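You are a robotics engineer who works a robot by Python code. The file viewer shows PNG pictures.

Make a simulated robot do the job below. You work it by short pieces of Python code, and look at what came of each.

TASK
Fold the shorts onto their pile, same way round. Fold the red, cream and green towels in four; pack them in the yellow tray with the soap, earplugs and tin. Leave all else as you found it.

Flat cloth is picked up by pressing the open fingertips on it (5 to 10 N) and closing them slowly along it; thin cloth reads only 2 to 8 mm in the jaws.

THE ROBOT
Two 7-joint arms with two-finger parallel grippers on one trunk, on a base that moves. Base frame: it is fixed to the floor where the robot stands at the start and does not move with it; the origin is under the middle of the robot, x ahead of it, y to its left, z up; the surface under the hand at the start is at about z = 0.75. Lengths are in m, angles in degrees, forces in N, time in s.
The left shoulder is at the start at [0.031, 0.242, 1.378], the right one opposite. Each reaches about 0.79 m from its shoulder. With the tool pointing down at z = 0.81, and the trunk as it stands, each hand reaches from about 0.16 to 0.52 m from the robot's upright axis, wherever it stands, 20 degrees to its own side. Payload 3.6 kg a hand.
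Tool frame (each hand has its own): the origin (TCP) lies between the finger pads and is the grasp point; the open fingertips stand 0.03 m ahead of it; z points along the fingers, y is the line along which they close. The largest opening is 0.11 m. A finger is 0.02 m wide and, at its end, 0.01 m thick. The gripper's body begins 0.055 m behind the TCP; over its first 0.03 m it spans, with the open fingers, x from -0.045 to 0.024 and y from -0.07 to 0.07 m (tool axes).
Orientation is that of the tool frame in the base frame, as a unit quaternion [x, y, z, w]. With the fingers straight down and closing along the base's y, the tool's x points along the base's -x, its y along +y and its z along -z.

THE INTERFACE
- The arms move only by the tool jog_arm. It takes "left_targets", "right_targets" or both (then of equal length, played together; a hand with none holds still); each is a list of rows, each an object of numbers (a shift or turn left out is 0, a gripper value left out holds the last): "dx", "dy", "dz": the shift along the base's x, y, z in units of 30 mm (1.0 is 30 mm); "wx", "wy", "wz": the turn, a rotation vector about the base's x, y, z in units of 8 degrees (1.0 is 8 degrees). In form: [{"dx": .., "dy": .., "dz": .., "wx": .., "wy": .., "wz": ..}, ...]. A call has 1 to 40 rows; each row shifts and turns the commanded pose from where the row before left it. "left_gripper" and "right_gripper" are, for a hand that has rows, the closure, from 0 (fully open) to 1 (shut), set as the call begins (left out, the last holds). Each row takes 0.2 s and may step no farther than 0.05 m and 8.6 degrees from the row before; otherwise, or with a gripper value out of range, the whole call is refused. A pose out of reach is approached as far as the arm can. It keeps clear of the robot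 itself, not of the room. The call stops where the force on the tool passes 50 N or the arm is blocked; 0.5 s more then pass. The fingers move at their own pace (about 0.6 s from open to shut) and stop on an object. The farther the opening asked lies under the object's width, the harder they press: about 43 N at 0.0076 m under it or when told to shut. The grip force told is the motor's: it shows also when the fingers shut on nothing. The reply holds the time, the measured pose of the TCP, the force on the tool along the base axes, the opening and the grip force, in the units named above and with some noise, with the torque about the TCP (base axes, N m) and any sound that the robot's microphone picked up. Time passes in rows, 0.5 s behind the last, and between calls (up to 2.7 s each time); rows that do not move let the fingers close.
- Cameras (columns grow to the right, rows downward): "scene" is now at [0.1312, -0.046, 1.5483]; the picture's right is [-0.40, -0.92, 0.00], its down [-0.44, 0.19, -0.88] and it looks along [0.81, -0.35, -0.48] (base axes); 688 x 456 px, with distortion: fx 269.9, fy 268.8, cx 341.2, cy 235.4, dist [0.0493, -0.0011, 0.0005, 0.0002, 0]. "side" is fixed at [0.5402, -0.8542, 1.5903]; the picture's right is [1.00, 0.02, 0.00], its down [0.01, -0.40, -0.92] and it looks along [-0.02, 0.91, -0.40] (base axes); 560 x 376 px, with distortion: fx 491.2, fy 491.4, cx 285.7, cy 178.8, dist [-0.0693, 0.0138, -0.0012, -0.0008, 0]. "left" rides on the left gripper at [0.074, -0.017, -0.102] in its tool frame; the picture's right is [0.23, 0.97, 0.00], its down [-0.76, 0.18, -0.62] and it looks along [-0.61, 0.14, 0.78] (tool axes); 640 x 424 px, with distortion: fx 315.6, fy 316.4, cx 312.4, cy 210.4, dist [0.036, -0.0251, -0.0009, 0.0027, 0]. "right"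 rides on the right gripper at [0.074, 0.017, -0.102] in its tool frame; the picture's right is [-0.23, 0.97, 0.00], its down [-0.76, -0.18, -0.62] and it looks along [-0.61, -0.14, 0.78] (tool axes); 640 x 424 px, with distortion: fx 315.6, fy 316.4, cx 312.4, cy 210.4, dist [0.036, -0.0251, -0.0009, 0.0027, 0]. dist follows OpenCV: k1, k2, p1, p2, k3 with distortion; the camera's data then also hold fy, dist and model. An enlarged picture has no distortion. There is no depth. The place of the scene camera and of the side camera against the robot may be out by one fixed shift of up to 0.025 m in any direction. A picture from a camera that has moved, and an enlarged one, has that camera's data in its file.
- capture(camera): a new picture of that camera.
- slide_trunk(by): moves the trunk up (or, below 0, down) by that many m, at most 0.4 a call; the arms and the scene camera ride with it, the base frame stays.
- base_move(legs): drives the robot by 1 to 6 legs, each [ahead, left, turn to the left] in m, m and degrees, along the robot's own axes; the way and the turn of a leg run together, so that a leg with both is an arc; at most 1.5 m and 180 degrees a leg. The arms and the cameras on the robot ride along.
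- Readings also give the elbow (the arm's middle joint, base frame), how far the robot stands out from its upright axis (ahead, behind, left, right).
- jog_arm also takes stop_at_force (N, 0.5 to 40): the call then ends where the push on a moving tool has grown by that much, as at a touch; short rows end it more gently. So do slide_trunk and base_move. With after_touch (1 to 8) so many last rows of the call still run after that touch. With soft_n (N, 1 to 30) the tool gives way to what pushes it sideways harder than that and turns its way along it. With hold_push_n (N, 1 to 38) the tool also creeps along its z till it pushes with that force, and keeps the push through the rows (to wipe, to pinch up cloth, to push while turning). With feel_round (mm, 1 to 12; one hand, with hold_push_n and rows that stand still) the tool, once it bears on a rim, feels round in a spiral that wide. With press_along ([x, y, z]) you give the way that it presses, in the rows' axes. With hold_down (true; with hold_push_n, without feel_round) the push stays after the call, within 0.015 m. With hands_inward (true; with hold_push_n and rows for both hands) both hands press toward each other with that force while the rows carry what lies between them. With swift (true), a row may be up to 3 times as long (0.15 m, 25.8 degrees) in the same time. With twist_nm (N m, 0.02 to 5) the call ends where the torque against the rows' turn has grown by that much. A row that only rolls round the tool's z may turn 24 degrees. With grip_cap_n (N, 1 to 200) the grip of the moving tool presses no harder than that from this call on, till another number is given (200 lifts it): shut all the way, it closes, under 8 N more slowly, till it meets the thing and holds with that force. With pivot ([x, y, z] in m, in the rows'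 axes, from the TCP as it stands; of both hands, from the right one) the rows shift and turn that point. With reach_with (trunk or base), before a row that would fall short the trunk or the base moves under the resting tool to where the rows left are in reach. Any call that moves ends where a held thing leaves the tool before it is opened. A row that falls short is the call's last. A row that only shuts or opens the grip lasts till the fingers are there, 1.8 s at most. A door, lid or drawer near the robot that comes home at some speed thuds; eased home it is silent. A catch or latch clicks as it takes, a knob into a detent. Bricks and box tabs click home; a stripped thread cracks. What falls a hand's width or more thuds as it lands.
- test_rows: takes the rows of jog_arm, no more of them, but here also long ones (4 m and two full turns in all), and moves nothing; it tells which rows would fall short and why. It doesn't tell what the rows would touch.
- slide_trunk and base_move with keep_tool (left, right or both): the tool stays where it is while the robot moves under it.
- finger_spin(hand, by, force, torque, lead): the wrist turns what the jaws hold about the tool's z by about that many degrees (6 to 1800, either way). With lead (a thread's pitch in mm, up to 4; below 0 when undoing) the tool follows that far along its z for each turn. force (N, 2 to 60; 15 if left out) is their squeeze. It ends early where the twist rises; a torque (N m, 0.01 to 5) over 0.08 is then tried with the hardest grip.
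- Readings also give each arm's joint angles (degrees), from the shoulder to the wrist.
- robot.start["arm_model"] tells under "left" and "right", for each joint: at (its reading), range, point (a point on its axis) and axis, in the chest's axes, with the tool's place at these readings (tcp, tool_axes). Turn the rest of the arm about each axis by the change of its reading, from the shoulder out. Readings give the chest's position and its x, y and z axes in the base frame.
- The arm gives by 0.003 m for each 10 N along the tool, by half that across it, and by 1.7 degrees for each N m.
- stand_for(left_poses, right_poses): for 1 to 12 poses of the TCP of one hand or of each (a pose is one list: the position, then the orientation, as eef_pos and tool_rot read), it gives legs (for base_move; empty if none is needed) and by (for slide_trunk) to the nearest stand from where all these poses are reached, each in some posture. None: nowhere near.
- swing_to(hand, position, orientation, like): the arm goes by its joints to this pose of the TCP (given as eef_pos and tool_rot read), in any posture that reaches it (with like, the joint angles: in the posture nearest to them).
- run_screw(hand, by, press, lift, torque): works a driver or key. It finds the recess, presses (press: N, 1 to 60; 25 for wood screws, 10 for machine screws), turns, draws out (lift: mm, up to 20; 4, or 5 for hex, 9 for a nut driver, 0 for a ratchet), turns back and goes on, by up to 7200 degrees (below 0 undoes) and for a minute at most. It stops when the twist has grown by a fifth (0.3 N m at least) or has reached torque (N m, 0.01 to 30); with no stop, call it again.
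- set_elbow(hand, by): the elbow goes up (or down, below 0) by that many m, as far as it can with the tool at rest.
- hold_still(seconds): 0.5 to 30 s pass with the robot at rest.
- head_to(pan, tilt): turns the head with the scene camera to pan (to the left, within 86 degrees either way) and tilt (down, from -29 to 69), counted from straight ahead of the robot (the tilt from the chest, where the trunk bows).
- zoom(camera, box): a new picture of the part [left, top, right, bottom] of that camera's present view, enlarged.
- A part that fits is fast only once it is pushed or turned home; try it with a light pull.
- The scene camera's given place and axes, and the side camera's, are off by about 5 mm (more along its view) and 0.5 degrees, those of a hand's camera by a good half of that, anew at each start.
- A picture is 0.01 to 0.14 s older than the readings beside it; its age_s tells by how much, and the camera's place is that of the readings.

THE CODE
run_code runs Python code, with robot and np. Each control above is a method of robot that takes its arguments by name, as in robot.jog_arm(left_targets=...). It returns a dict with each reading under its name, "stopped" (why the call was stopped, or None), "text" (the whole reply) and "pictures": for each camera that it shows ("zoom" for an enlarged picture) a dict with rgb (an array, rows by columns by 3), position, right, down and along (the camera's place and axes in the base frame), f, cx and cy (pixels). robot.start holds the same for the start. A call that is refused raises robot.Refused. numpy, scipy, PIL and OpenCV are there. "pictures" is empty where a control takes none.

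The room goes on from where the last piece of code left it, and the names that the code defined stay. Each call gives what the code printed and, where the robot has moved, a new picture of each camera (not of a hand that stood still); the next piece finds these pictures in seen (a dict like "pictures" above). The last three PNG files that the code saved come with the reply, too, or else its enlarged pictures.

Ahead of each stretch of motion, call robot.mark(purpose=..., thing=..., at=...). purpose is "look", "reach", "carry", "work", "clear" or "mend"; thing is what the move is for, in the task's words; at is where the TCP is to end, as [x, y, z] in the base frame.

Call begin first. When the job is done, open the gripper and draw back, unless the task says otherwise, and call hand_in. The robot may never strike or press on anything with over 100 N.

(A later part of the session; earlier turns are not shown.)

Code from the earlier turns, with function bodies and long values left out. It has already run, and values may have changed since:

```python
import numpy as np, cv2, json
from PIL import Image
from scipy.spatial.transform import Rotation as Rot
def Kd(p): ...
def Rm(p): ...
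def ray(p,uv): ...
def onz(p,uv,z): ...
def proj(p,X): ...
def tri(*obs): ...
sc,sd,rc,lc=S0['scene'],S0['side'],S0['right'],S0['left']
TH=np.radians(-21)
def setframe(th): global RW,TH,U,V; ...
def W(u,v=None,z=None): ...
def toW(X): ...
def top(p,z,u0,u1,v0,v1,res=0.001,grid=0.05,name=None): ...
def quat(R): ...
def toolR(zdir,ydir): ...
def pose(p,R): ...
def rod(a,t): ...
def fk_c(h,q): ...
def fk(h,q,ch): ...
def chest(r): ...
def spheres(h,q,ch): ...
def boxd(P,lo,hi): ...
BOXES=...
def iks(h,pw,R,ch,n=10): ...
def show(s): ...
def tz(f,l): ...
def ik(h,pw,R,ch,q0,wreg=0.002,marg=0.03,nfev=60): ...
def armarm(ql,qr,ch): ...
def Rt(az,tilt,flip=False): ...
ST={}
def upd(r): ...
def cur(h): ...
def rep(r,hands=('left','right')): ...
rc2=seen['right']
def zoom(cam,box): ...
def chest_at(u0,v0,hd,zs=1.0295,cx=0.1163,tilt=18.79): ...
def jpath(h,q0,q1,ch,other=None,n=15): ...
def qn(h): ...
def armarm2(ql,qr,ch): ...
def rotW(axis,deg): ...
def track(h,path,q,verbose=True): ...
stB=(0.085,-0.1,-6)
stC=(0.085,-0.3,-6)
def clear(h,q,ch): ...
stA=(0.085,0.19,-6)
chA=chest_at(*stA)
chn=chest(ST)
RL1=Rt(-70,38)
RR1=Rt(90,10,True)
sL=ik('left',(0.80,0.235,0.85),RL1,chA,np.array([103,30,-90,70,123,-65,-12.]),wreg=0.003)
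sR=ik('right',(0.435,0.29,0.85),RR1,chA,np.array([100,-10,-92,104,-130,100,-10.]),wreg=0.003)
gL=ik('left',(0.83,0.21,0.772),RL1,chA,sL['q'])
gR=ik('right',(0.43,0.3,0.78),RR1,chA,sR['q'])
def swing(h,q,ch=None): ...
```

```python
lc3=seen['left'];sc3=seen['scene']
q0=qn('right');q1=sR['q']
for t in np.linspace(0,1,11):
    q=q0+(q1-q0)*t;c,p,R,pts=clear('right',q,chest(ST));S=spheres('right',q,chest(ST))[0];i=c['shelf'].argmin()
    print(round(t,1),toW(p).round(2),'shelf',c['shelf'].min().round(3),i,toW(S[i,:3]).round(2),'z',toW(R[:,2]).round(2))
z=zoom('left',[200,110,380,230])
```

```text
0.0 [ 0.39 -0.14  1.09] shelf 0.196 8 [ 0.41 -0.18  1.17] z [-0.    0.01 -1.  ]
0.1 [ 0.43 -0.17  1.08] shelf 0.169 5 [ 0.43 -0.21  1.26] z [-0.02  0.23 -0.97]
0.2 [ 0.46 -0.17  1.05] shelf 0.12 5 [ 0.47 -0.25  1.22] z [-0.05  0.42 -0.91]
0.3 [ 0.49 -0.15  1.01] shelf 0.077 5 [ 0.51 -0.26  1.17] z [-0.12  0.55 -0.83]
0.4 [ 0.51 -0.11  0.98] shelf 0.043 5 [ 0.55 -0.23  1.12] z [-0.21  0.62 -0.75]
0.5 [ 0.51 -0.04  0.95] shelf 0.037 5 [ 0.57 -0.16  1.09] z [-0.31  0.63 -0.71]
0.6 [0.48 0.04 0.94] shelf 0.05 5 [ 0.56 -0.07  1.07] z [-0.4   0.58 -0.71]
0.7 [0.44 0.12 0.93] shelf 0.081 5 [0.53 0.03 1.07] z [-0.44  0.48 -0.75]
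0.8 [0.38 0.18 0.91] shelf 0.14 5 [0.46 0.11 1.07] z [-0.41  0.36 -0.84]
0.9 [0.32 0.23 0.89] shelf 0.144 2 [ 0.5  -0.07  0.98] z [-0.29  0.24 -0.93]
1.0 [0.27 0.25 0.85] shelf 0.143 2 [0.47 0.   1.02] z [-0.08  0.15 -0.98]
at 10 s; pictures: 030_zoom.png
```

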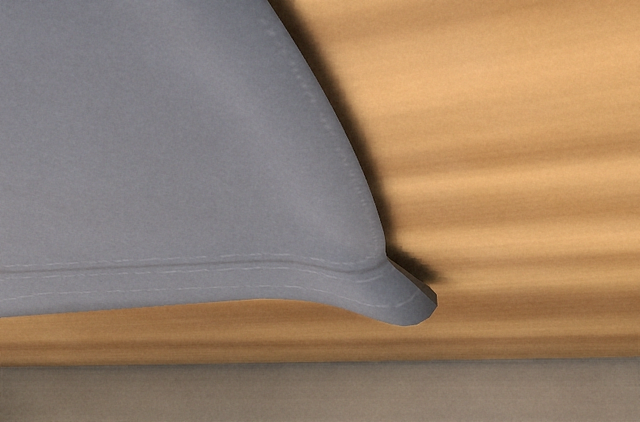

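```python
robot.mark(purpose="reach",thing="shorts",at=list(map(float,W(0.43,0.3,0.78))))
rep(swing('right',sR['q']));
print(ST['stands out'])
```

```text
Traceback (most recent call last):
  File "code21", line 3, in <module>
    rep(swing('right',sR['q']));
        ~~~~~^^^^^^^^^^^^^^^^^
  File "code19", line 19, in swing
    return robot.swing_to(hand=h,position=[float(a) for a in p],orientation=[float(a) for a in quat(R)],like=[float(a) for a in q])
           ~~~~~~~~~~~~~~^^^^^^^^^^^^^^^^^^^^^^^^^^^^^^^^^^^^^^^^^^^^^^^^^^^^^^^^^^^^^^^^^^^^^^^^^^^^^^^^^^^^^^^^^^^^^^^^^^^^^^^^^^
Refused: it found no way there; nothing moved
at 10 s; pictures: scene, side
```

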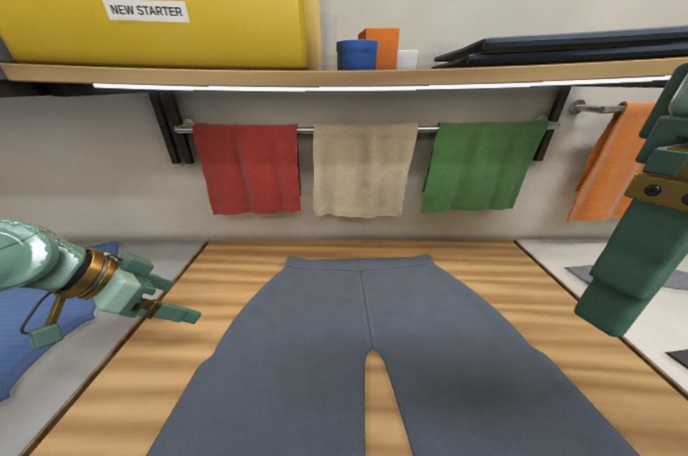

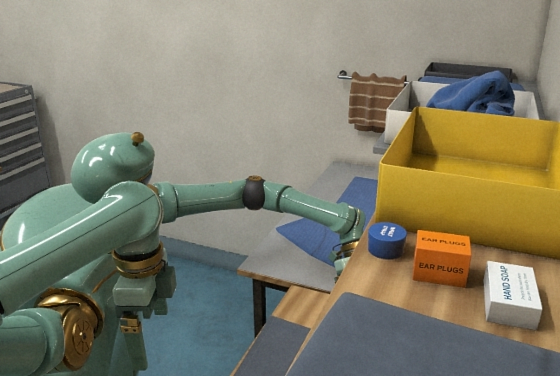

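```python
from scipy.spatial.transform import Slerp
from scipy.interpolate import CubicSpline, PchipInterpolator
def rows_from(P,Rs):
    rows=[]
    for i in range(1,len(P)):
        d=W(P[i]-P[i-1])/0.03;w=np.degrees(Rot.from_matrix(Rs[i]@Rs[i-1].T).as_rotvec())/8
        rows.append(dict(dx=float(d[0]),dy=float(d[1]),dz=float(d[2]),wx=float(w[0]),wy=float(w[1]),wz=float(w[2])))
    return rows
def trow(h,wps):
    p,R=cur(h);P=[p]+[np.array(w[0],float) for w in wps];Rs=[R]+[w[1] for w in wps]
    r=robot.test_rows(**{h+'_targets':rows_from(P,Rs)});return r['text']
pR,RRn,_,_=fk('right',sR['q'],chest(ST))
print(robot.stand_for(right_poses=[[*map(float,pR),*map(float,quat(RRn))]])['text'])
def rel(st,pw,R):
    "pose as it would be at stand st, expressed at the present stand"
    x,y,hd=ST['robot x, y, heading'];a=np.radians(hd)-(TH+np.radians(st[2]));Rz=Rot.from_euler('z',a).as_matrix()
    return toW(np.array([x,y,0])+Rz@(W(pw)-W(st[0],st[1],0))),Rz@R
for st in [stA,(0.06,0.19,-6),(0.06,0.19,0)]:
  for pw in [(0.435,0.29,0.85),(0.43,0.3,0.78),(0.47,0.2,0.85),(0.47,0.1,0.88)]:
    p,R=rel(st,pw,RR1)
    print(st,pw,robot.stand_for(right_poses=[pose(p,R)])['text'].replace('\n',' '),'|',trow('right',[(p,R)])[:260])
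```

```text
legs: []
by: 0.0
(0.085, 0.19, -6) (0.435, 0.29, 0.85) legs: [] by: 0.0 | right hand would fall short: row 1 (row 1: joint 2 at its end (1 is at the shoulder); short by 0.259 m and 46.0 degrees; another posture of the arm reaches the last pose; with reach_with the robot looks for a place from which the rows are in reach)
(0.085, 0.19, -6) (0.43, 0.3, 0.78) legs: [] by: 0.0 | right hand would fall short: row 1 (row 1: joint 2 at its end (1 is at the shoulder); short by 0.293 m and 47.0 degrees; another posture of the arm reaches the last pose; with reach_with the robot looks for a place from which the rows are in reach)
(0.085, 0.19, -6) (0.47, 0.2, 0.85) legs: [] by: 0.0 | right hand would fall short: row 1 (row 1: joint 2 at its end (1 is at the shoulder); short by 0.164 m and 33.0 degrees; another posture of the arm reaches the last pose; with reach_with the robot looks for a place from which the rows are in reach)
(0.085, 0.19, -6) (0.47, 0.1, 0.88) legs: [] by: 0.0 | right hand would fall short: row 1 (row 1: joint 2 at its end (1 is at the shoulder); short by 0.027 m and 6.0 degrees; another posture of the arm reaches the last pose; with reach_with the robot looks for a place from which the rows are in reach)
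(0.06, 0.19, -6) (0.435, 0.29, 0.85) legs: [] by: 0.0 | right hand would fall short: row 1 (row 1: joint 2 at its end (1 is at the shoulder); short by 0.261 m and 45.0 degrees; another posture of the arm reaches the last pose; with reach_with the robot looks for a place from which the rows are in reach)
(0.06, 0.19, -6) (0.43, 0.3, 0.78) legs: [] by: 0.0 | right hand would fall short: row 1 (row 1: joint 2 at its end (1 is at the shoulder); short by 0.294 m and 47.0 degrees; another posture of the arm reaches the last pose; with reach_with the robot looks for a place from which the rows are in reach)
(0.06, 0.19, -6) (0.47, 0.2, 0.85) legs: [] by: 0.0 | right hand would fall short: row 1 (row 1: joint 2 at its end (1 is at the shoulder); short by 0.167 m and 32.0 degrees; another posture of the arm reaches the last pose; with reach_with the robot looks for a place from which the rows are in reach)
(0.06, 0.19, -6) (0.47, 0.1, 0.88) legs: [] by: 0.0 | right hand would fall short: row 1 (row 1: joint 2 at its end (1 is at the shoulder); short by 0.032 m and 7.0 degrees; another posture of the arm reaches the last pose; with reach_with the robot looks for a place from which the rows are in reach)
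(0.06, 0.19, 0) (0.435, 0.29, 0.85) legs: [] by: 0.0 | right hand would fall short: row 1 (row 1: joint 2 at its end (1 is at the shoulder); short by 0.22 m and 44.0 degrees; another posture of the arm reaches the last pose; with reach_with the robot looks for a place from which the rows are in reach)
(0.06, 0.19, 0) (0.43, 0.3, 0.78) legs: [] by: 0.0 | right hand would fall short: row 1 (row 1: joint 2 at its end (1 is at the shoulder); short by 0.253 m and 45.0 degrees; another posture of the arm reaches the last pose; with reach_with the robot looks for a place from which the rows are in reach)
(0.06, 0.19, 0) (0.47, 0.2, 0.85) legs: [] by: 0.0 | right hand would fall short: row 1 (row 1: joint 2 at its end (1 is at the shoulder); short by 0.116 m and 27.0 degrees; another posture of the arm reaches the last pose; with reach_with the robot looks for a place from which the rows are in reach)
(0.06, 0.19, 0) (0.47, 0.1, 0.88) legs: [] by: 0.0 | every row is in reach
at 10 s; pictures: scene, side
```

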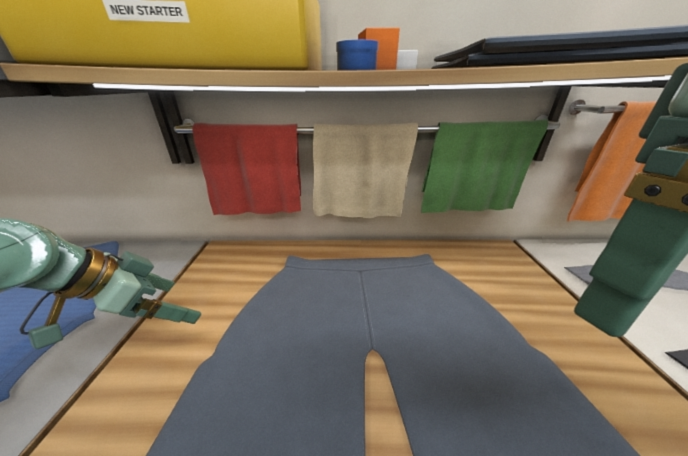

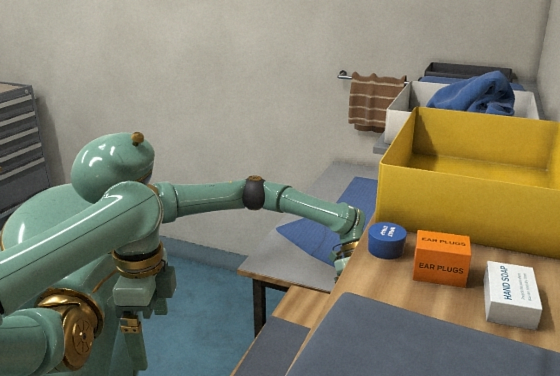

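```python
cands=[]
for pw in [(0.46,0.2,0.87),(0.47,0.12,0.88),(0.48,0.04,0.9)]:
    s=ik('right',pw,RR1,chA,np.array([105,15,-85,115,-120,105,-15.]),wreg=0.003);show(s)
    print(jpath('right',qn('right'),s['q'],chest(ST),qn('left')));cands.append(s)
for s in cands:
    try:
        rep(swing('right',s['q']));break
    except robot.Refused as e: print('refused',e)
```

```text
q [ 109.    9.  -84.  119. -122.  104.  -18.] pe 0.000 re 0.0 elb [ 0.5  -0.12  1.03] {'chest': 0.039}
({'shelf': 0.056, 'chest': 0.039, 'head': 0.084}, np.float64(0.135), np.float64(0.87))
  q [ 110.   25.  -82.  128. -118.  104.  -26.] pe 0.000 re 0.0 elb [ 0.48 -0.2   1.03] {}
({'shelf': 0.075, 'chest': 0.06}, np.float64(0.115), np.float64(0.88))
  q [ 112.   41.  -80.  131. -113.  107.  -39.] pe 0.000 re 0.0 elb [ 0.43 -0.27  1.04] {}
({'shelf': 0.087}, np.float64(0.099), np.float64(0.9))
refused it found no way there; nothing moved
stopped: None  t 14.3
  left p [0.6174 0.3646 0.8491] z [ 0.45 -0.42 -0.79] y [ 0.68  0.73 -0.  ] F [-0.1 -0.7 -0.9] w 0.11 gf 0.1 q [103.  32. -84.  72. 120. -67. -12.] elb [0.25 0.51 1.  ]
  right p [0.3747 0.1125 0.8798] z [-0.08  0.16 -0.98] y [ 0.89  0.45 -0.  ] F [ 0.1 -0.4 -0.2] w 0.11 gf 0.0 q [ 110.   25.  -82.  128. -118.  104.  -25.] elb [ 0.53 -0.17  1.03]
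  base [ 0.    -0.001] 21.2 zs 1.0292
at 14 s; pictures: scene, right, side
```

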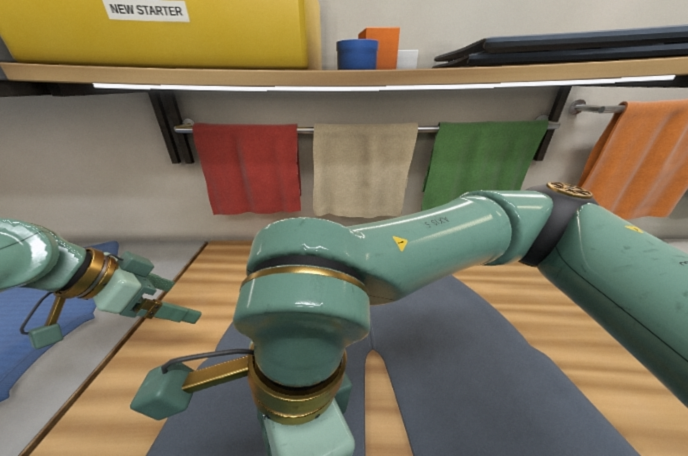

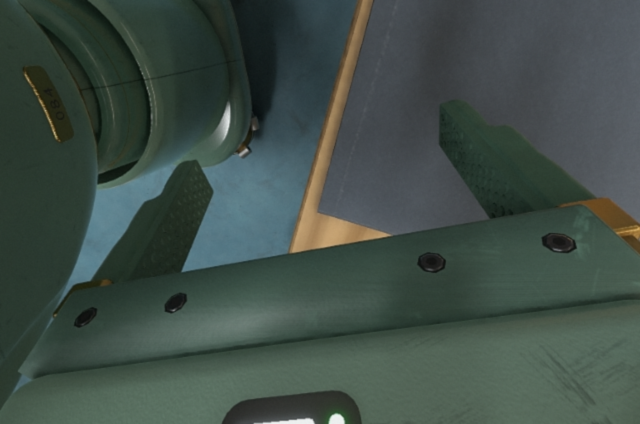

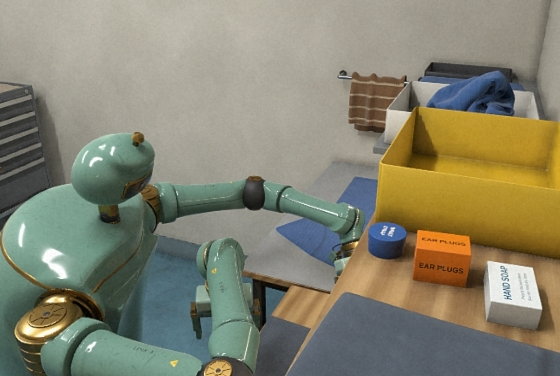

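```python
rc3=seen['right']
for uv in [(230,0),(246,70),(250,120),(225,165)]:
    print(uv,[onz(rc3,uv,z)[:2].round(2) for z in (0.1,0.2,0.3)])
print('wheel',[onz(rc3,uv,0.04)[:2].round(2) for uv in [(258,122),(243,155)]])
print('hemR',toW(onz(rc3,(319,211),0.753)))
for st in [stA,(0.07,0.19,-6),(0.07,0.19,-2)]:
    wp=[rel(st,pw,RR1) for pw in [(0.45,0.22,0.86),(0.435,0.29,0.82),(0.43,0.3,0.775)]]
    print(st,trow('right',wp)[:300])
    wp+= [rel(st,pw,rotW([0,1,0],12)@RR1) for pw in [(0.43,0.25,0.84),(0.43,0.16,0.90),(0.43,0.0,0.88)]]
    print(st,trow('right',wp)[:300])
    print('L',trow('left',[rel(st,(0.83,0.21,0.772),RL1)])[:200])
```

```text
(230, 0) [array([0.18, 0.13]), array([0.21, 0.12]), array([0.23, 0.11])]
(246, 70) [array([ 0.18, -0.02]), array([ 0.21, -0.02]), array([ 0.23, -0.01])]
(250, 120) [array([ 0.17, -0.15]), array([ 0.19, -0.13]), array([ 0.22, -0.11])]
(225, 165) [array([ 0.06, -0.27]), array([ 0.1 , -0.24]), array([ 0.14, -0.2 ])]
wheel [array([ 0.17, -0.17]), array([ 0.11, -0.26])]
hemR [0.3938 0.0404 0.753 ]
(0.085, 0.19, -6) every row is in reach
(0.085, 0.19, -6) every row is in reach
L every row is in reach
(0.07, 0.19, -6) every row is in reach
(0.07, 0.19, -6) every row is in reach
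L every row is in reach
(0.07, 0.19, -2) every row is in reach
(0.07, 0.19, -2) every row is in reach
L every row is in reach
at 14 s; pictures: scene, side
```

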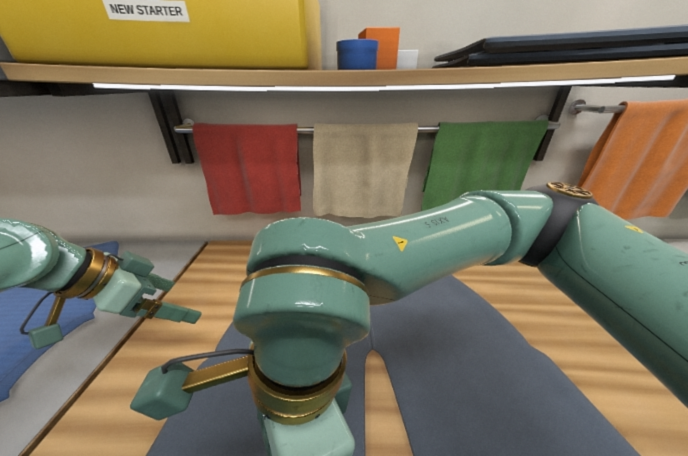

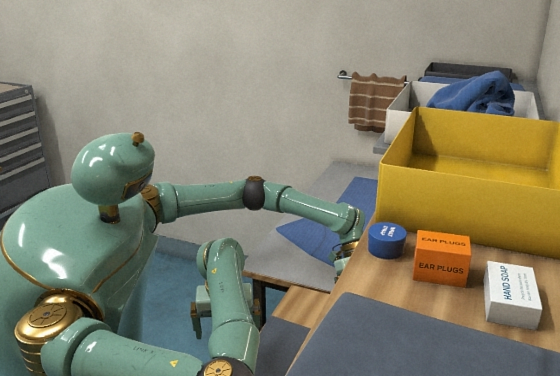

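```python
def leg_to(u0,v0,hd):
    x,y,h=ST['robot x, y, heading'];d=W(u0,v0,0)[:2]-np.array([x,y]);th=np.radians(np.degrees(TH)+hd-h)
    a=np.radians(h)+th/2;c,s=np.cos(a),np.sin(a);k=1 if abs(th)<1e-6 else (th/2)/np.sin(th/2)
    return [float(k*(c*d[0]+s*d[1])),float(k*(-s*d[0]+c*d[1])),float(np.degrees(th))]
lg=leg_to(0.08,0.19,-5);print(lg)
robot.mark(purpose="reach",thing="shorts",at=list(map(float,W(0.83,0.21,0.772))))
rep(robot.base_move(legs=[lg]));
rep(robot.head_to(pan=-5,tilt=25),hands=());
```

```text
[0.10675268950262748, 0.17948666583914125, -26.2]
stopped: None  t 16.9
  left p [0.7964 0.2449 0.8496] z [ 0.22 -0.57 -0.79] y [ 0.93  0.36 -0.  ] F [-0.2 -0.8 -0.9] w 0.11 gf 0.0 q [103.  32. -84.  72. 120. -67. -12.] elb [0.53 0.53 1.  ]
  right p [0.4676 0.1252 0.8802] z [-0.    0.18 -0.98] y [ 1.    0.01 -0.  ] F [ 0.2  0.2 -0.6] w 0.11 gf 0.0 q [ 110.   25.  -82.  128. -118.  104.  -25.] elb [ 0.48 -0.2   1.04]
  base [0.082 0.19 ] -5.1 zs 1.0294
stopped: None  t 18.1
  base [0.082 0.19 ] -5.0 zs 1.0293
at 18 s; pictures: scene, right, left, side
```

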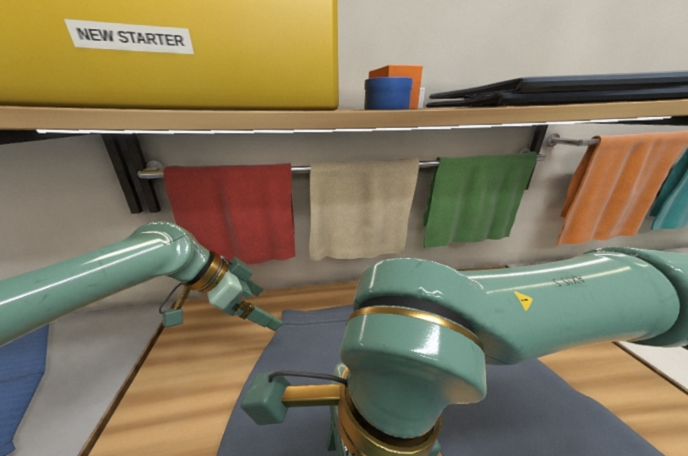

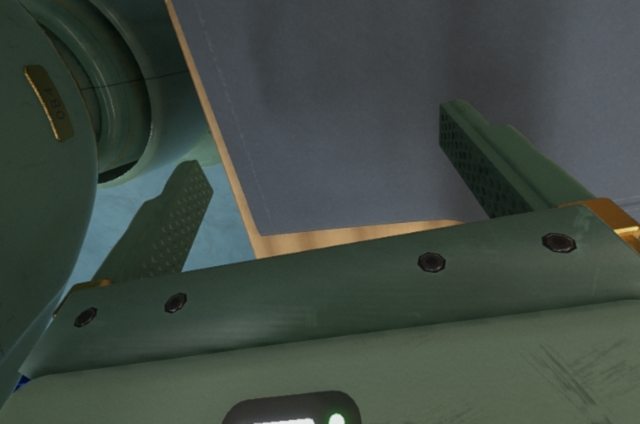

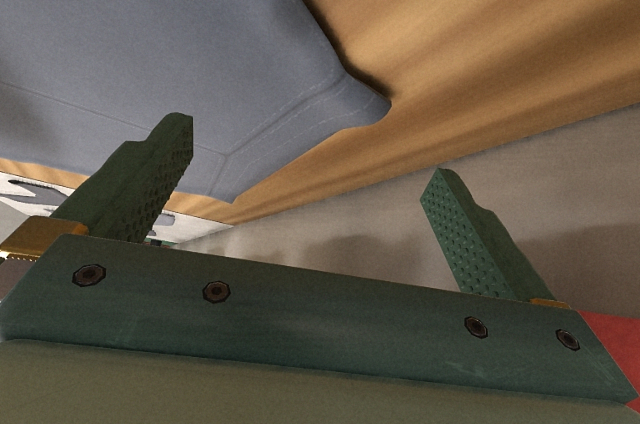

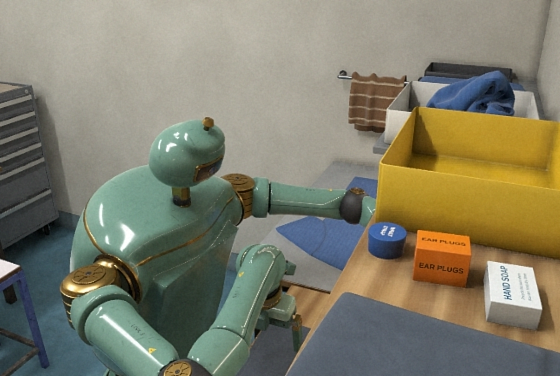

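```python
lc4=seen['left'];sc4=seen['scene'];rc4=seen['right']
for nm,obs in [('waist notch',[(lc4,(345,68)),(lc3,(309,183))]),('waist tip',[(lc4,(390,103)),(lc3,(321,196))]),('band centre',[(lc4,(226,154)),(lc,(146,106))])]:
    X,e=tri(*obs);print(nm,toW(X),np.round(e,4))
print('inner hem',toW(tri((rc4,(259,234)),(rc3,(319,211)),(rc2,(448,52)))[0]),toW(onz(rc4,(259,234),0.755)))
for nm,a,b in [('red TL',(193,124),(164,167)),('red TR',(297,125),(291,164)),('red BR',(301,211),(295,257)),('cream TL',(314,125),(310,164)),('cream TR',(418,123),(419,159)),('cream BL',(315,215),(310,258)),('cream BR',(402,215),(406,253)),('green TL',(439,122),(440,157)),('green TR',(547,121),(536,153)),('green BL',(421,212),(424,247)),('green BR',(513,208),(508,237))]:
    X,e=tri((sc3,a),(sc4,b));print(nm,toW(X),np.round(e,4))
top(lc4,0.757,0.65,0.97,0.0,0.35,res=0.0005,name='a.png');
```

```text
waist notch [0.823  0.2124 0.7546] [0.0004 0.0004]
waist tip [0.8648 0.2066 0.7571] [0.0014 0.0014]
band centre [0.8072 0.0135 0.7523] [0.0003 0.0003]
inner hem [0.3918 0.0364 0.7466] [0.3947 0.0404 0.755 ]
red TL [0.9051 0.379  1.0989] [0.0009 0.0009]
red TR [0.9167 0.1561 1.0976] [0.0005 0.0005]
red BR [0.9162 0.1636 0.8854] [0. 0.]
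cream TL [0.9171 0.1183 1.0971] [0.0002 0.0002]
cream TR [ 0.9098 -0.1119  1.1012] [0.0004 0.0004]
cream BL [0.9397 0.1288 0.8641] [0.0017 0.0017]
cream BR [ 0.8886 -0.0979  0.8863] [0.0006 0.0006]
green TL [ 0.9039 -0.1555  1.1041] [0.0001 0.0001]
green TR [ 0.9127 -0.3887  1.1013] [0.0009 0.0009]
green BL [ 0.904  -0.1501  0.8886] [0.0006 0.0006]
green BR [ 0.9189 -0.3889  0.8908] [0.001 0.001]
at 18 s; pictures: a.png
```

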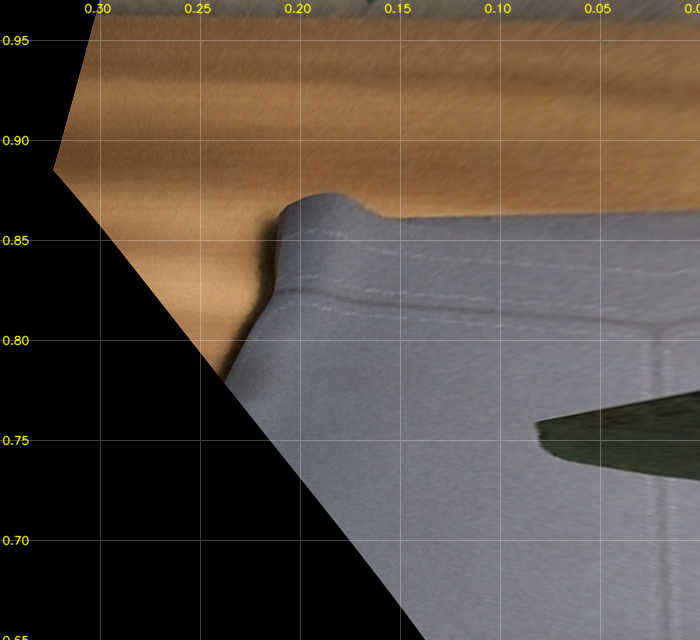

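```python
def curve(p0,R0,wps,n=None,step=0.03,astep=7.0,ease=True,lin=False):
    "smooth path through waypoints [(p,R),..]; returns a function of s in 0..1 and the rows it needs"
    P=np.array([p0]+[np.array(w[0],float) for w in wps]);Rs=Rot.from_matrix(np.array([R0]+[w[1] for w in wps]))
    seg=np.maximum(np.maximum(np.linalg.norm(np.diff(P,axis=0),axis=1)/step,[np.degrees((Rs[i+1]*Rs[i].inv()).magnitude())/astep for i in range(len(wps))]),1e-3)
    return P,Rs,seg
def sample(P,Rs,seg,n,ease=True,lin=False):
    t=np.concatenate([[0],np.cumsum(seg)]);t/=t[-1]
    if ease and n>=5:
        w=np.ones(n);w[0]=w[-1]=0.45
        if n>=8: w[0]=w[-1]=0.35;w[1]=w[-2]=0.75
    else: w=np.ones(n)
    s=np.clip(np.concatenate([[0],np.cumsum(w)])/w.sum(),0,1)
    PP=np.stack([np.interp(s,t,P[:,k]) for k in range(3)],1) if (lin or len(P)<3) else PchipInterpolator(t,P)(s)
    return PP,Slerp(t,Rs)(s).as_matrix()
def plan(L=None,R=None,step=0.03,astep=6.5,lin=False,ease=True,sync=True):
    C={h:curve(*cur(h),w,step=step,astep=astep) for h,w in(('left',L),('right',R)) if w}
    if len(C)==2 and sync and len(L)==len(R):
        sg=np.maximum(C['left'][2],C['right'][2]);C={h:(c[0],c[1],sg) for h,c in C.items()}
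    m=max(c[2].sum() for c in C.values());n=max(1,int(np.ceil(m+(1.8 if m>6 else 1.1 if m>3.5 else 0)*ease)))
    while True:
        out={h:sample(*c,n,ease,lin) for h,c in C.items()}
        rows={h+'_targets':rows_from(*o) for h,o in out.items()}
        ok=all(np.linalg.norm([r['dx'],r['dy'],r['dz']])*0.03<0.049 and np.linalg.norm([r['wx'],r['wy'],r['wz']])*8<8.5 for v in rows.values() for r in v)
        if ok: return rows,out
        n+=1
def predict(out,every=2):
    ch=chest(ST);qs={h:qn(h) for h in('left','right')};res={}
    n=len(next(iter(out.values()))[0])
    for i in sorted(set(list(range(1,n,every))+[n-1])):
        for h,(P,Rs) in out.items():
            s=ik(h,P[i],Rs[i],ch,qs[h],marg=-1,nfev=15);qs[h]=s['q']
            for k,v in s['cl'].items(): res[h[0]+'_'+k]=min(res.get(h[0]+'_'+k,9),v)
        res['arms']=min(res.get('arms',9),armarm2(qs['left'],qs['right'],ch)[0])
    return {k:v for k,v in res.items() if v<0.04},{h:qs[h].round(0) for h in out}
def go(L=None,R=None,gl=None,gr=None,step=0.03,astep=6.5,lin=False,ease=True,dry=False,force=False,tail=0,sync=True,**kw):
    rows,out=plan(L,R,step,astep,lin,ease,sync);n=len(next(iter(rows.values())))
    if n+tail>40: print('too many rows',n);return None
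    t=robot.test_rows(**rows)['text']
    if dry or t!='every row is in reach':
        print(n,'rows;',t[:600]);print(predict(out))
        if dry or not force: return None
    for k in rows: rows[k]=rows[k]+[{'dx':0.}]*tail
    if gl is not None: kw['left_gripper']=float(gl)
    if gr is not None: kw['right_gripper']=float(gr)
    return rep(robot.jog_arm(**rows,**kw),hands=tuple(out))
def clo(w): return 1-w/0.11
def mk(p,t,at): robot.mark(purpose=p,thing=t,at=[float(a) for a in W(at)])
RL1=Rt(-78,38)
go(L=[((0.81,0.215,0.825),RL1),((0.818,0.205,0.80),RL1)],R=[((0.44,0.26,0.85),RR1),((0.43,0.298,0.805),RR1)],dry=True)
```

```text
9 rows; every row is in reach
({'r_chest': 0.032, 'arms': 0.01}, {'left': array([ 97.,  19., -80.,  50., 126., -72., -31.]), 'right': array([ 103.,   -9.,  -92.,  107., -130.,   98.,   -9.])})
at 18 s; pictures: scene, side
```

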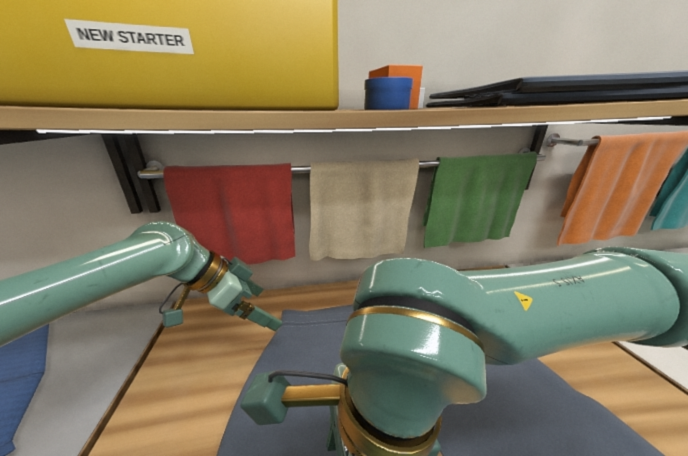

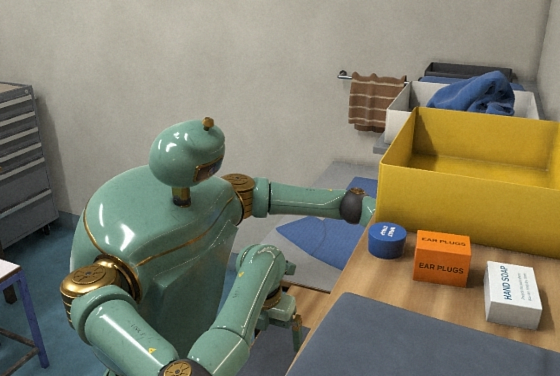

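```python
def spheres(h,q,ch):
    p,R,pts,_=fk(h,q,ch);S=[]
    for t in (0.35,0.7,1): S.append((*(pts[1]+t*(pts[3]-pts[1])),0.052 if t<1 else 0.065))
    for t in (0.33,0.66,1): S.append((*(pts[3]+t*(pts[5]-pts[3])),0.047 if t<1 else 0.057))
    s=-1 if h=='left' else 1
    for c,rr in [((0,0,-0.125),0.045),((-0.01,0.04,-0.075),0.036),((-0.01,-0.04,-0.075),0.036),((0.085,s*0.02,-0.115),0.03)]:
        S.append((*(p+R@np.array(c)),rr))
    return np.array(S),p,R,pts
mk("reach","shorts",(0.818,0.205,0.782))
r=go(L=[((0.81,0.215,0.825),RL1),((0.818,0.205,0.80),RL1)],R=[((0.44,0.26,0.85),RR1),((0.43,0.298,0.80),RR1)],gl=clo(0.055),gr=clo(0.055))
def tips(h,w=None):
    p,R=cur(h);w=ST[h+'_grip_width'] if w is None else w
    return [np.array([W(p)+R@np.array([x,s*(w/2+y),0.03]) for x,y in((-.01,0),(.01,0),(.01,.01),(-.01,.01))]) for s in(-1,1)]
def footprint(pic,h,z,name,scale=2):
    im=cv2.resize(np.ascontiguousarray(pic['rgb']),None,fx=scale,fy=scale,interpolation=cv2.INTER_CUBIC)
    for T in tips(h):
        cv2.polylines(im,[((proj(pic,T)+.5)*scale).astype(np.int32)],True,(255,255,0),1)
        T=T.copy();T[:,2]=z;cv2.polylines(im,[((proj(pic,T)+.5)*scale).astype(np.int32)],True,(255,0,0),1)
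    Image.fromarray(im).save(name)
footprint(r['pictures']['left'],'left',0.753,'a.png',1.5);footprint(r['pictures']['right'],'right',0.753,'b.png',1.5)
```

```text
stopped: None  t 20.8
    left joints allow a turn about the tool's z of : [140.0, -220.0]
    right joints allow a turn about the tool's z of : [200.0, -170.0]
  left p [0.8174 0.205  0.8011] z [ 0.13 -0.6  -0.79] y [0.98 0.21 0.  ] F [-0.3 -0.6 -0.8] w 0.0552 gf 0.1 q [ 97.  19. -79.  51. 125. -72. -30.] elb [0.54 0.47 0.97]
  right p [0.4293 0.2984 0.8003] z [ 0.    0.17 -0.99] y [1. 0. 0.] F [ 0.  -0.4 -0.3] w 0.0552 gf 0.0 q [ 102.   -9.  -92.  107. -130.   98.   -9.] elb [ 0.5  -0.01  0.99]
  base [0.082 0.19 ] -5.0 zs 1.0297
Traceback (most recent call last):
  File "code28", line 21, in <module>
    footprint(r['pictures']['left'],'left',0.753,'a.png',1.5);footprint(r['pictures']['right'],'right',0.753,'b.png',1.5)
              ~~~~~~~~~~~~~^^^^^^^^
KeyError: 'left'
at 21 s; pictures: scene, right, left, side
```

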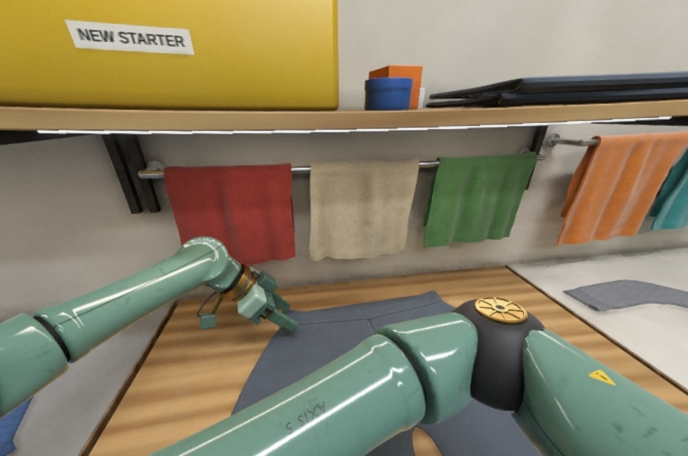

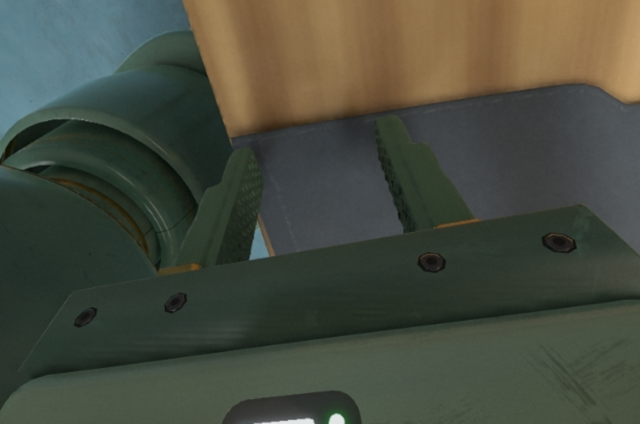

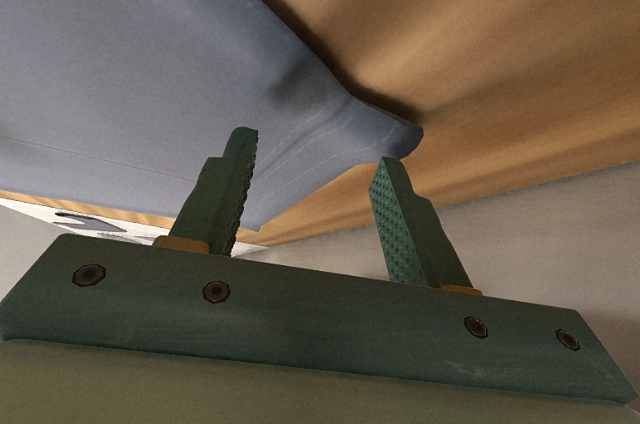

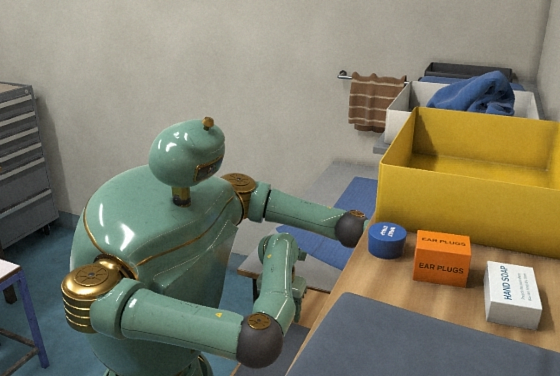

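```python
footprint(seen['left'],'left',0.752,'a.png',1.5);footprint(seen['right'],'right',0.752,'b.png',1.5)
print(toW(onz(seen['right'],(232,137),0.752)),toW(onz(seen['right'],(360,116),0.752)))
lc5=seen['left'];print(toW(tri((lc5,(349,95)),(lc4,(345,68)),(lc3,(309,183)))[0]))
```

```text
[0.3889 0.319  0.752 ] [0.4557 0.3155 0.752 ]
[0.8238 0.2116 0.7545]
at 21 s; pictures: a.png, b.png
```

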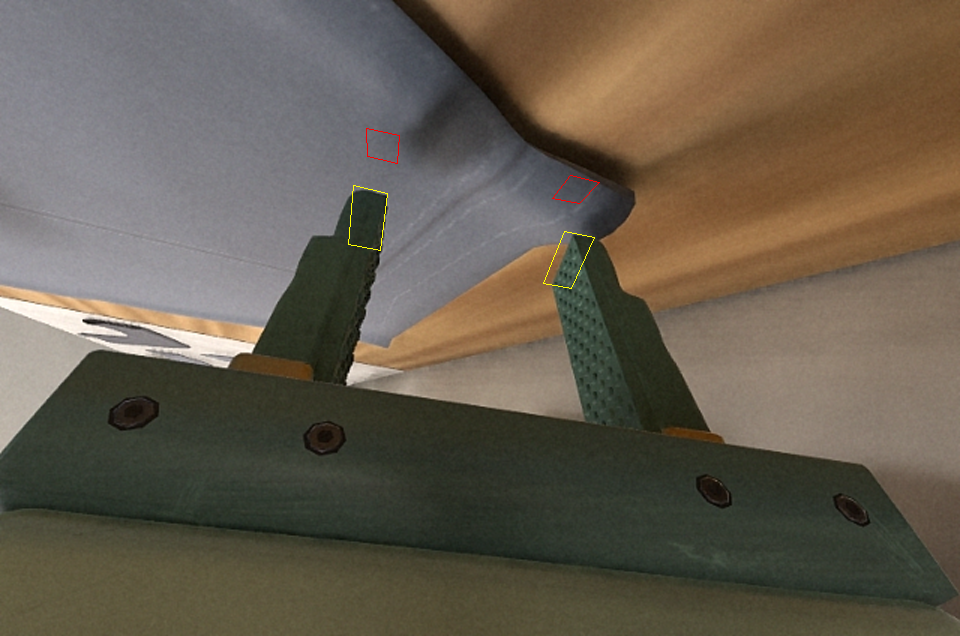

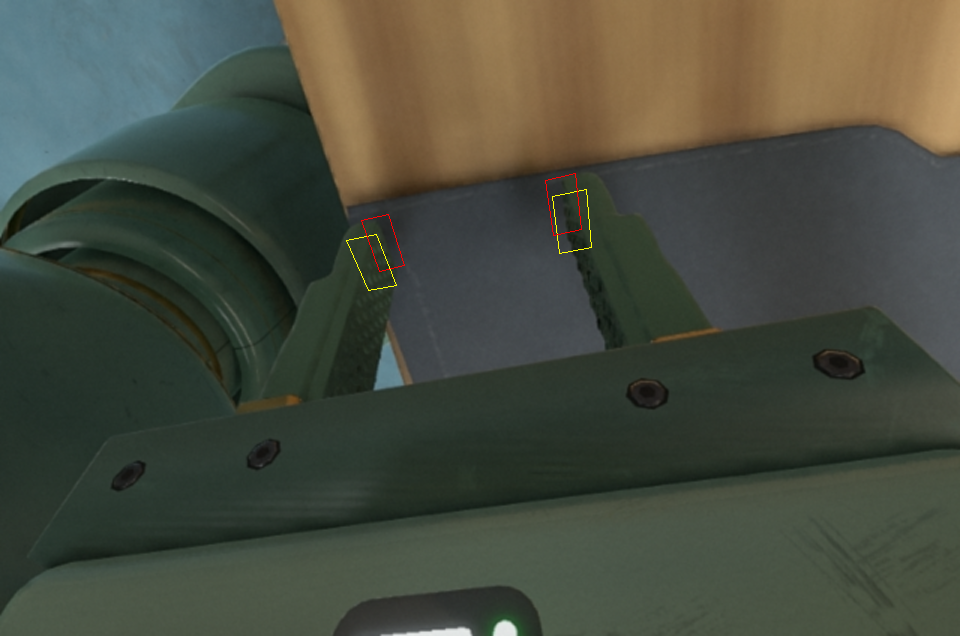

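```python
def row(d=(0,0,0),w=(0,0,0)):
    d=W(d)/0.03;w=W(w)/8
    return dict(dx=float(d[0]),dy=float(d[1]),dz=float(d[2]),wx=float(w[0]),wy=float(w[1]),wz=float(w[2]))
Z=row()
r=rep(robot.jog_arm(left_targets=[row((0,0,-0.006))]*2+[Z]*6,right_targets=[row((0.0015,-0.002,-0.006))]*2+[Z]*6,hold_push_n=7,press_along=[0,0,-1]))
print(r['text'])
```

```text
stopped: None  t 22.6
    left_mean force : [-0.04, -0.51, 6.07]
    right_mean force : [-0.1, -0.47, 5.38]
    left joints allow a turn about the tool's z of : [140.0, -220.0]
    right joints allow a turn about the tool's z of : [200.0, -170.0]
  left p [0.8173 0.2051 0.7815] z [ 0.14 -0.61 -0.78] y [0.98 0.21 0.01] F [ 0.7 -0.7  6.4] w 0.0552 gf 0.2 q [ 95.  18. -78.  49. 124. -70. -32.] elb [0.54 0.46 0.95]
  right p [0.4324 0.2944 0.7814] z [ 0.    0.17 -0.99] y [1. 0. 0.] F [ 0.  -0.6  7.4] w 0.0552 gf 0.0 q [ 100.   -8.  -94.  106. -131.   96.   -9.] elb [ 0.5  -0.02  0.98]
  base [0.082 0.19 ] -5.0 zs 1.0297
t: 22.6
left_eef_pos: [0.8365, -0.1014, 0.7815]
left_tool_rot: [0.718, 0.613, -0.247, 0.217]
left_contact_force: [0.4, -0.9, 6.4]
left_mean force: [-0.04, -0.51, 6.07]
left_moment: [-0.14, -0.18, 0.02]
left_grip_width: 0.0552
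left_gripper_force: 0.2
left_joint angles: [94.7, 18.3, -78.5, 49.3, 123.5, -69.9, -32.4]
left_elbow: [0.67, 0.2381, 0.9549]
right_eef_pos: [0.5092, 0.1199, 0.7814]
right_tool_rot: [0.82, 0.566, 0.071, -0.048]
right_contact_force: [-0.2, -0.6, 7.4]
right_mean force: [-0.1, -0.47, 5.38]
right_moment: [0.01, 0.05, 0.03]
right_grip_width: 0.0552
right_gripper_force: 0.0
right_joint angles: [100.4, -7.8, -94.4, 106.5, -131.2, 95.8, -9.4]
right_elbow: [0.4609, -0.198, 0.9769]
left joints allow a turn about the tool's z of: [140.0, -220.0]
right joints allow a turn about the tool's z of: [200.0, -170.0]
trunk travel left (down, up): [-0.143, 0.62]
robot x, y, heading: [0.1447, 0.1476, -26.0]
stands out: [0.78, 0.32, 0.38, 0.3]
chest position: [0.2483, 0.0969, 1.0297]
chest axes: [[0.8502, -0.4172, -0.3211], [0.4406, 0.8977, 0.0001], [0.2882, -0.1416, 0.9471]]
head pan, tilt: [-5.0, 25.0]
at 23 s; pictures: scene, right, left, side
```

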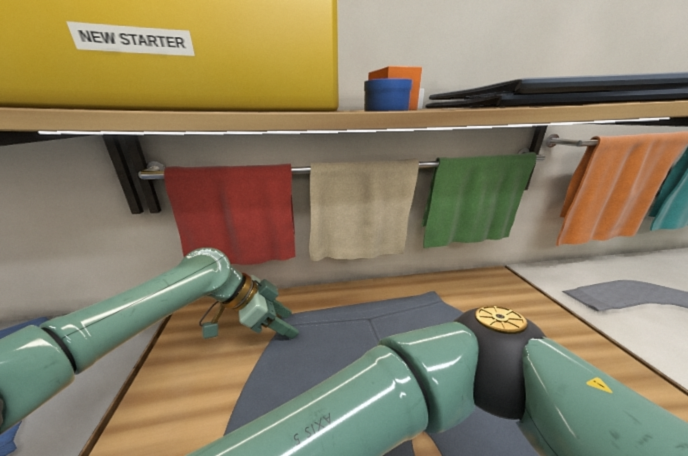

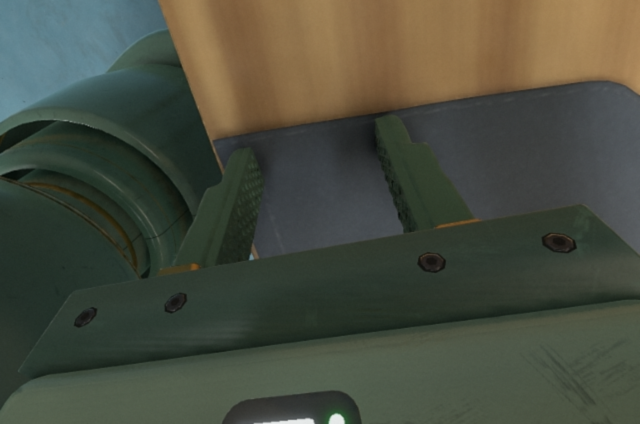

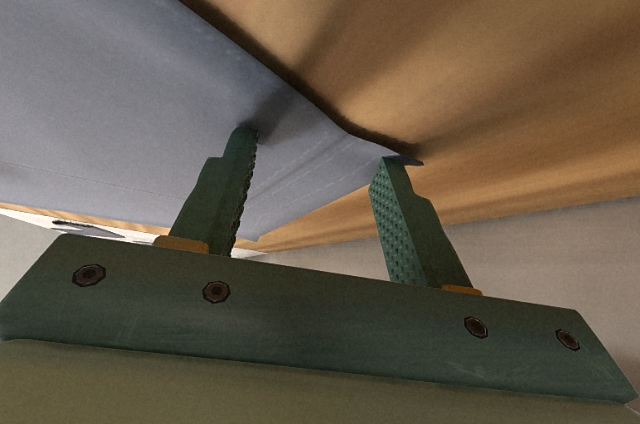

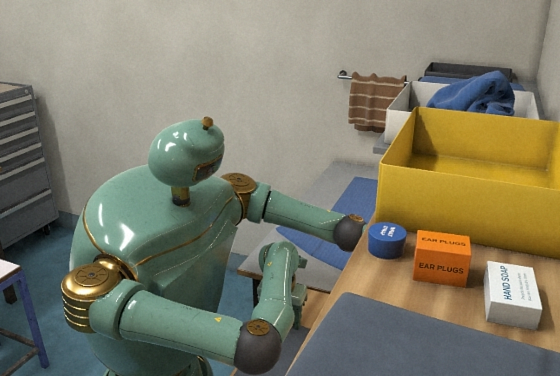

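```python
def rep(r,hands=('left','right')):
    upd(r);print('stopped:',r['stopped'],' t',ST['t'])
    for k in r:
        if k not in robot.start and k!='pictures' and 'joints allow' not in k: print('   ',k,':',r[k] if r[k] is not None else '')
    for h in hands:
        p,R=cur(h);print(' ',h,'p',p.round(4),'z',toW(R[:,2]).round(2),'y',toW(R[:,1]).round(2),'F',toW(ST[h+'_contact_force']).round(1),'Mtool',(np.array(ST[h+'_moment'])@R).round(2),'w',ST[h+'_grip_width'],'gf',ST[h+'_gripper_force'],'q',np.round(ST[h+'_joint angles']),'elb',toW(ST[h+'_elbow']).round(2))
    x,y,hd=ST['robot x, y, heading'];print('  base',toW([x,y,0])[:2].round(3),round(hd-np.degrees(TH),1),'zs',ST['chest position'][2])
    return r
ax=np.array([-0.21,0.98,0])
r=rep(robot.jog_arm(left_targets=[row((0,0,0),-2*ax)]+[Z]*3,right_targets=[Z]*4,hold_push_n=8,press_along=[0,0,-1]))
print(toW(ST['left_moment']))
```

```text
stopped: None  t 23.6
    left_mean force : [-0.93, 0.42, 7.93]
    right_mean force : [0.1, -1.13, 7.64]
  left p [0.817  0.2049 0.7815] z [ 0.15 -0.6  -0.79] y [0.98 0.21 0.03] F [-0.9 -0.1  8. ] Mtool [ 0.1  -0.07 -0.1 ] w 0.0552 gf 0.0 q [ 95.  19. -79.  51. 122. -69. -32.] elb [0.54 0.47 0.96]
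  right p [0.4323 0.2944 0.7813] z [ 0.    0.17 -0.99] y [1. 0. 0.] F [ 0.5 -1.   8.8] Mtool [ 0.05 -0.03 -0.02] w 0.0552 gf 0.0 q [ 100.   -8.  -94.  106. -131.   96.   -9.] elb [ 0.5  -0.02  0.98]
  base [0.082 0.19 ] -5.0 zs 1.0298
[-0.1004  0.1221  0.02  ]
at 24 s; pictures: scene, side
```

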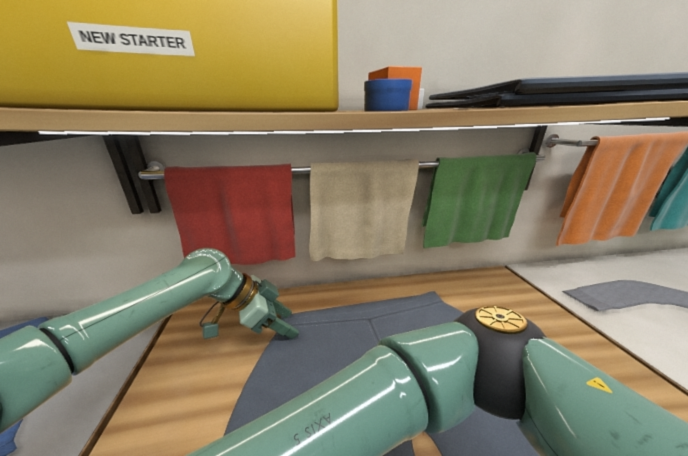

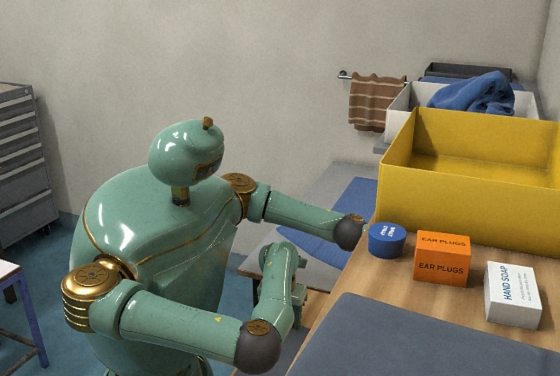

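```python
r=rep(robot.jog_arm(left_targets=[row((0,0,0),0.7*ax)]+[Z]*7,right_targets=[Z]*8,hold_push_n=8,press_along=[0,0,-1],left_gripper=1,right_gripper=1,grip_cap_n=35))
zl=zoom('left',[200,70,440,230]);zr=zoom('right',[200,70,440,230])
```

```text
stopped: None  t 25.8
    left_mean force : [-6.27, 2.49, 8.18]
    right_mean force : [4.23, -3.41, 7.89]
  left p [0.8144 0.2043 0.7817] z [ 0.14 -0.61 -0.78] y [0.98 0.2  0.02] F [-12.3   1.2   8.6] Mtool [ 0.22  0.01 -0.06] w 0.0037 gf 42.4 q [ 94.  19. -78.  50. 123. -70. -32.] elb [0.54 0.46 0.95]
  right p [0.435  0.2938 0.7814] z [ 0.01  0.18 -0.98] y [ 1.   -0.    0.01] F [ 8.3 -2.5  8. ] Mtool [-0.24 -0.12 -0.08] w 0.009 gf 31.3 q [ 100.   -8.  -95.  107. -132.   96.   -9.] elb [ 0.5  -0.02  0.98]
  base [0.082 0.19 ] -5.0 zs 1.0298
at 26 s; pictures: scene, right, left, side, 085_zoom.png, 086_zoom.png
```

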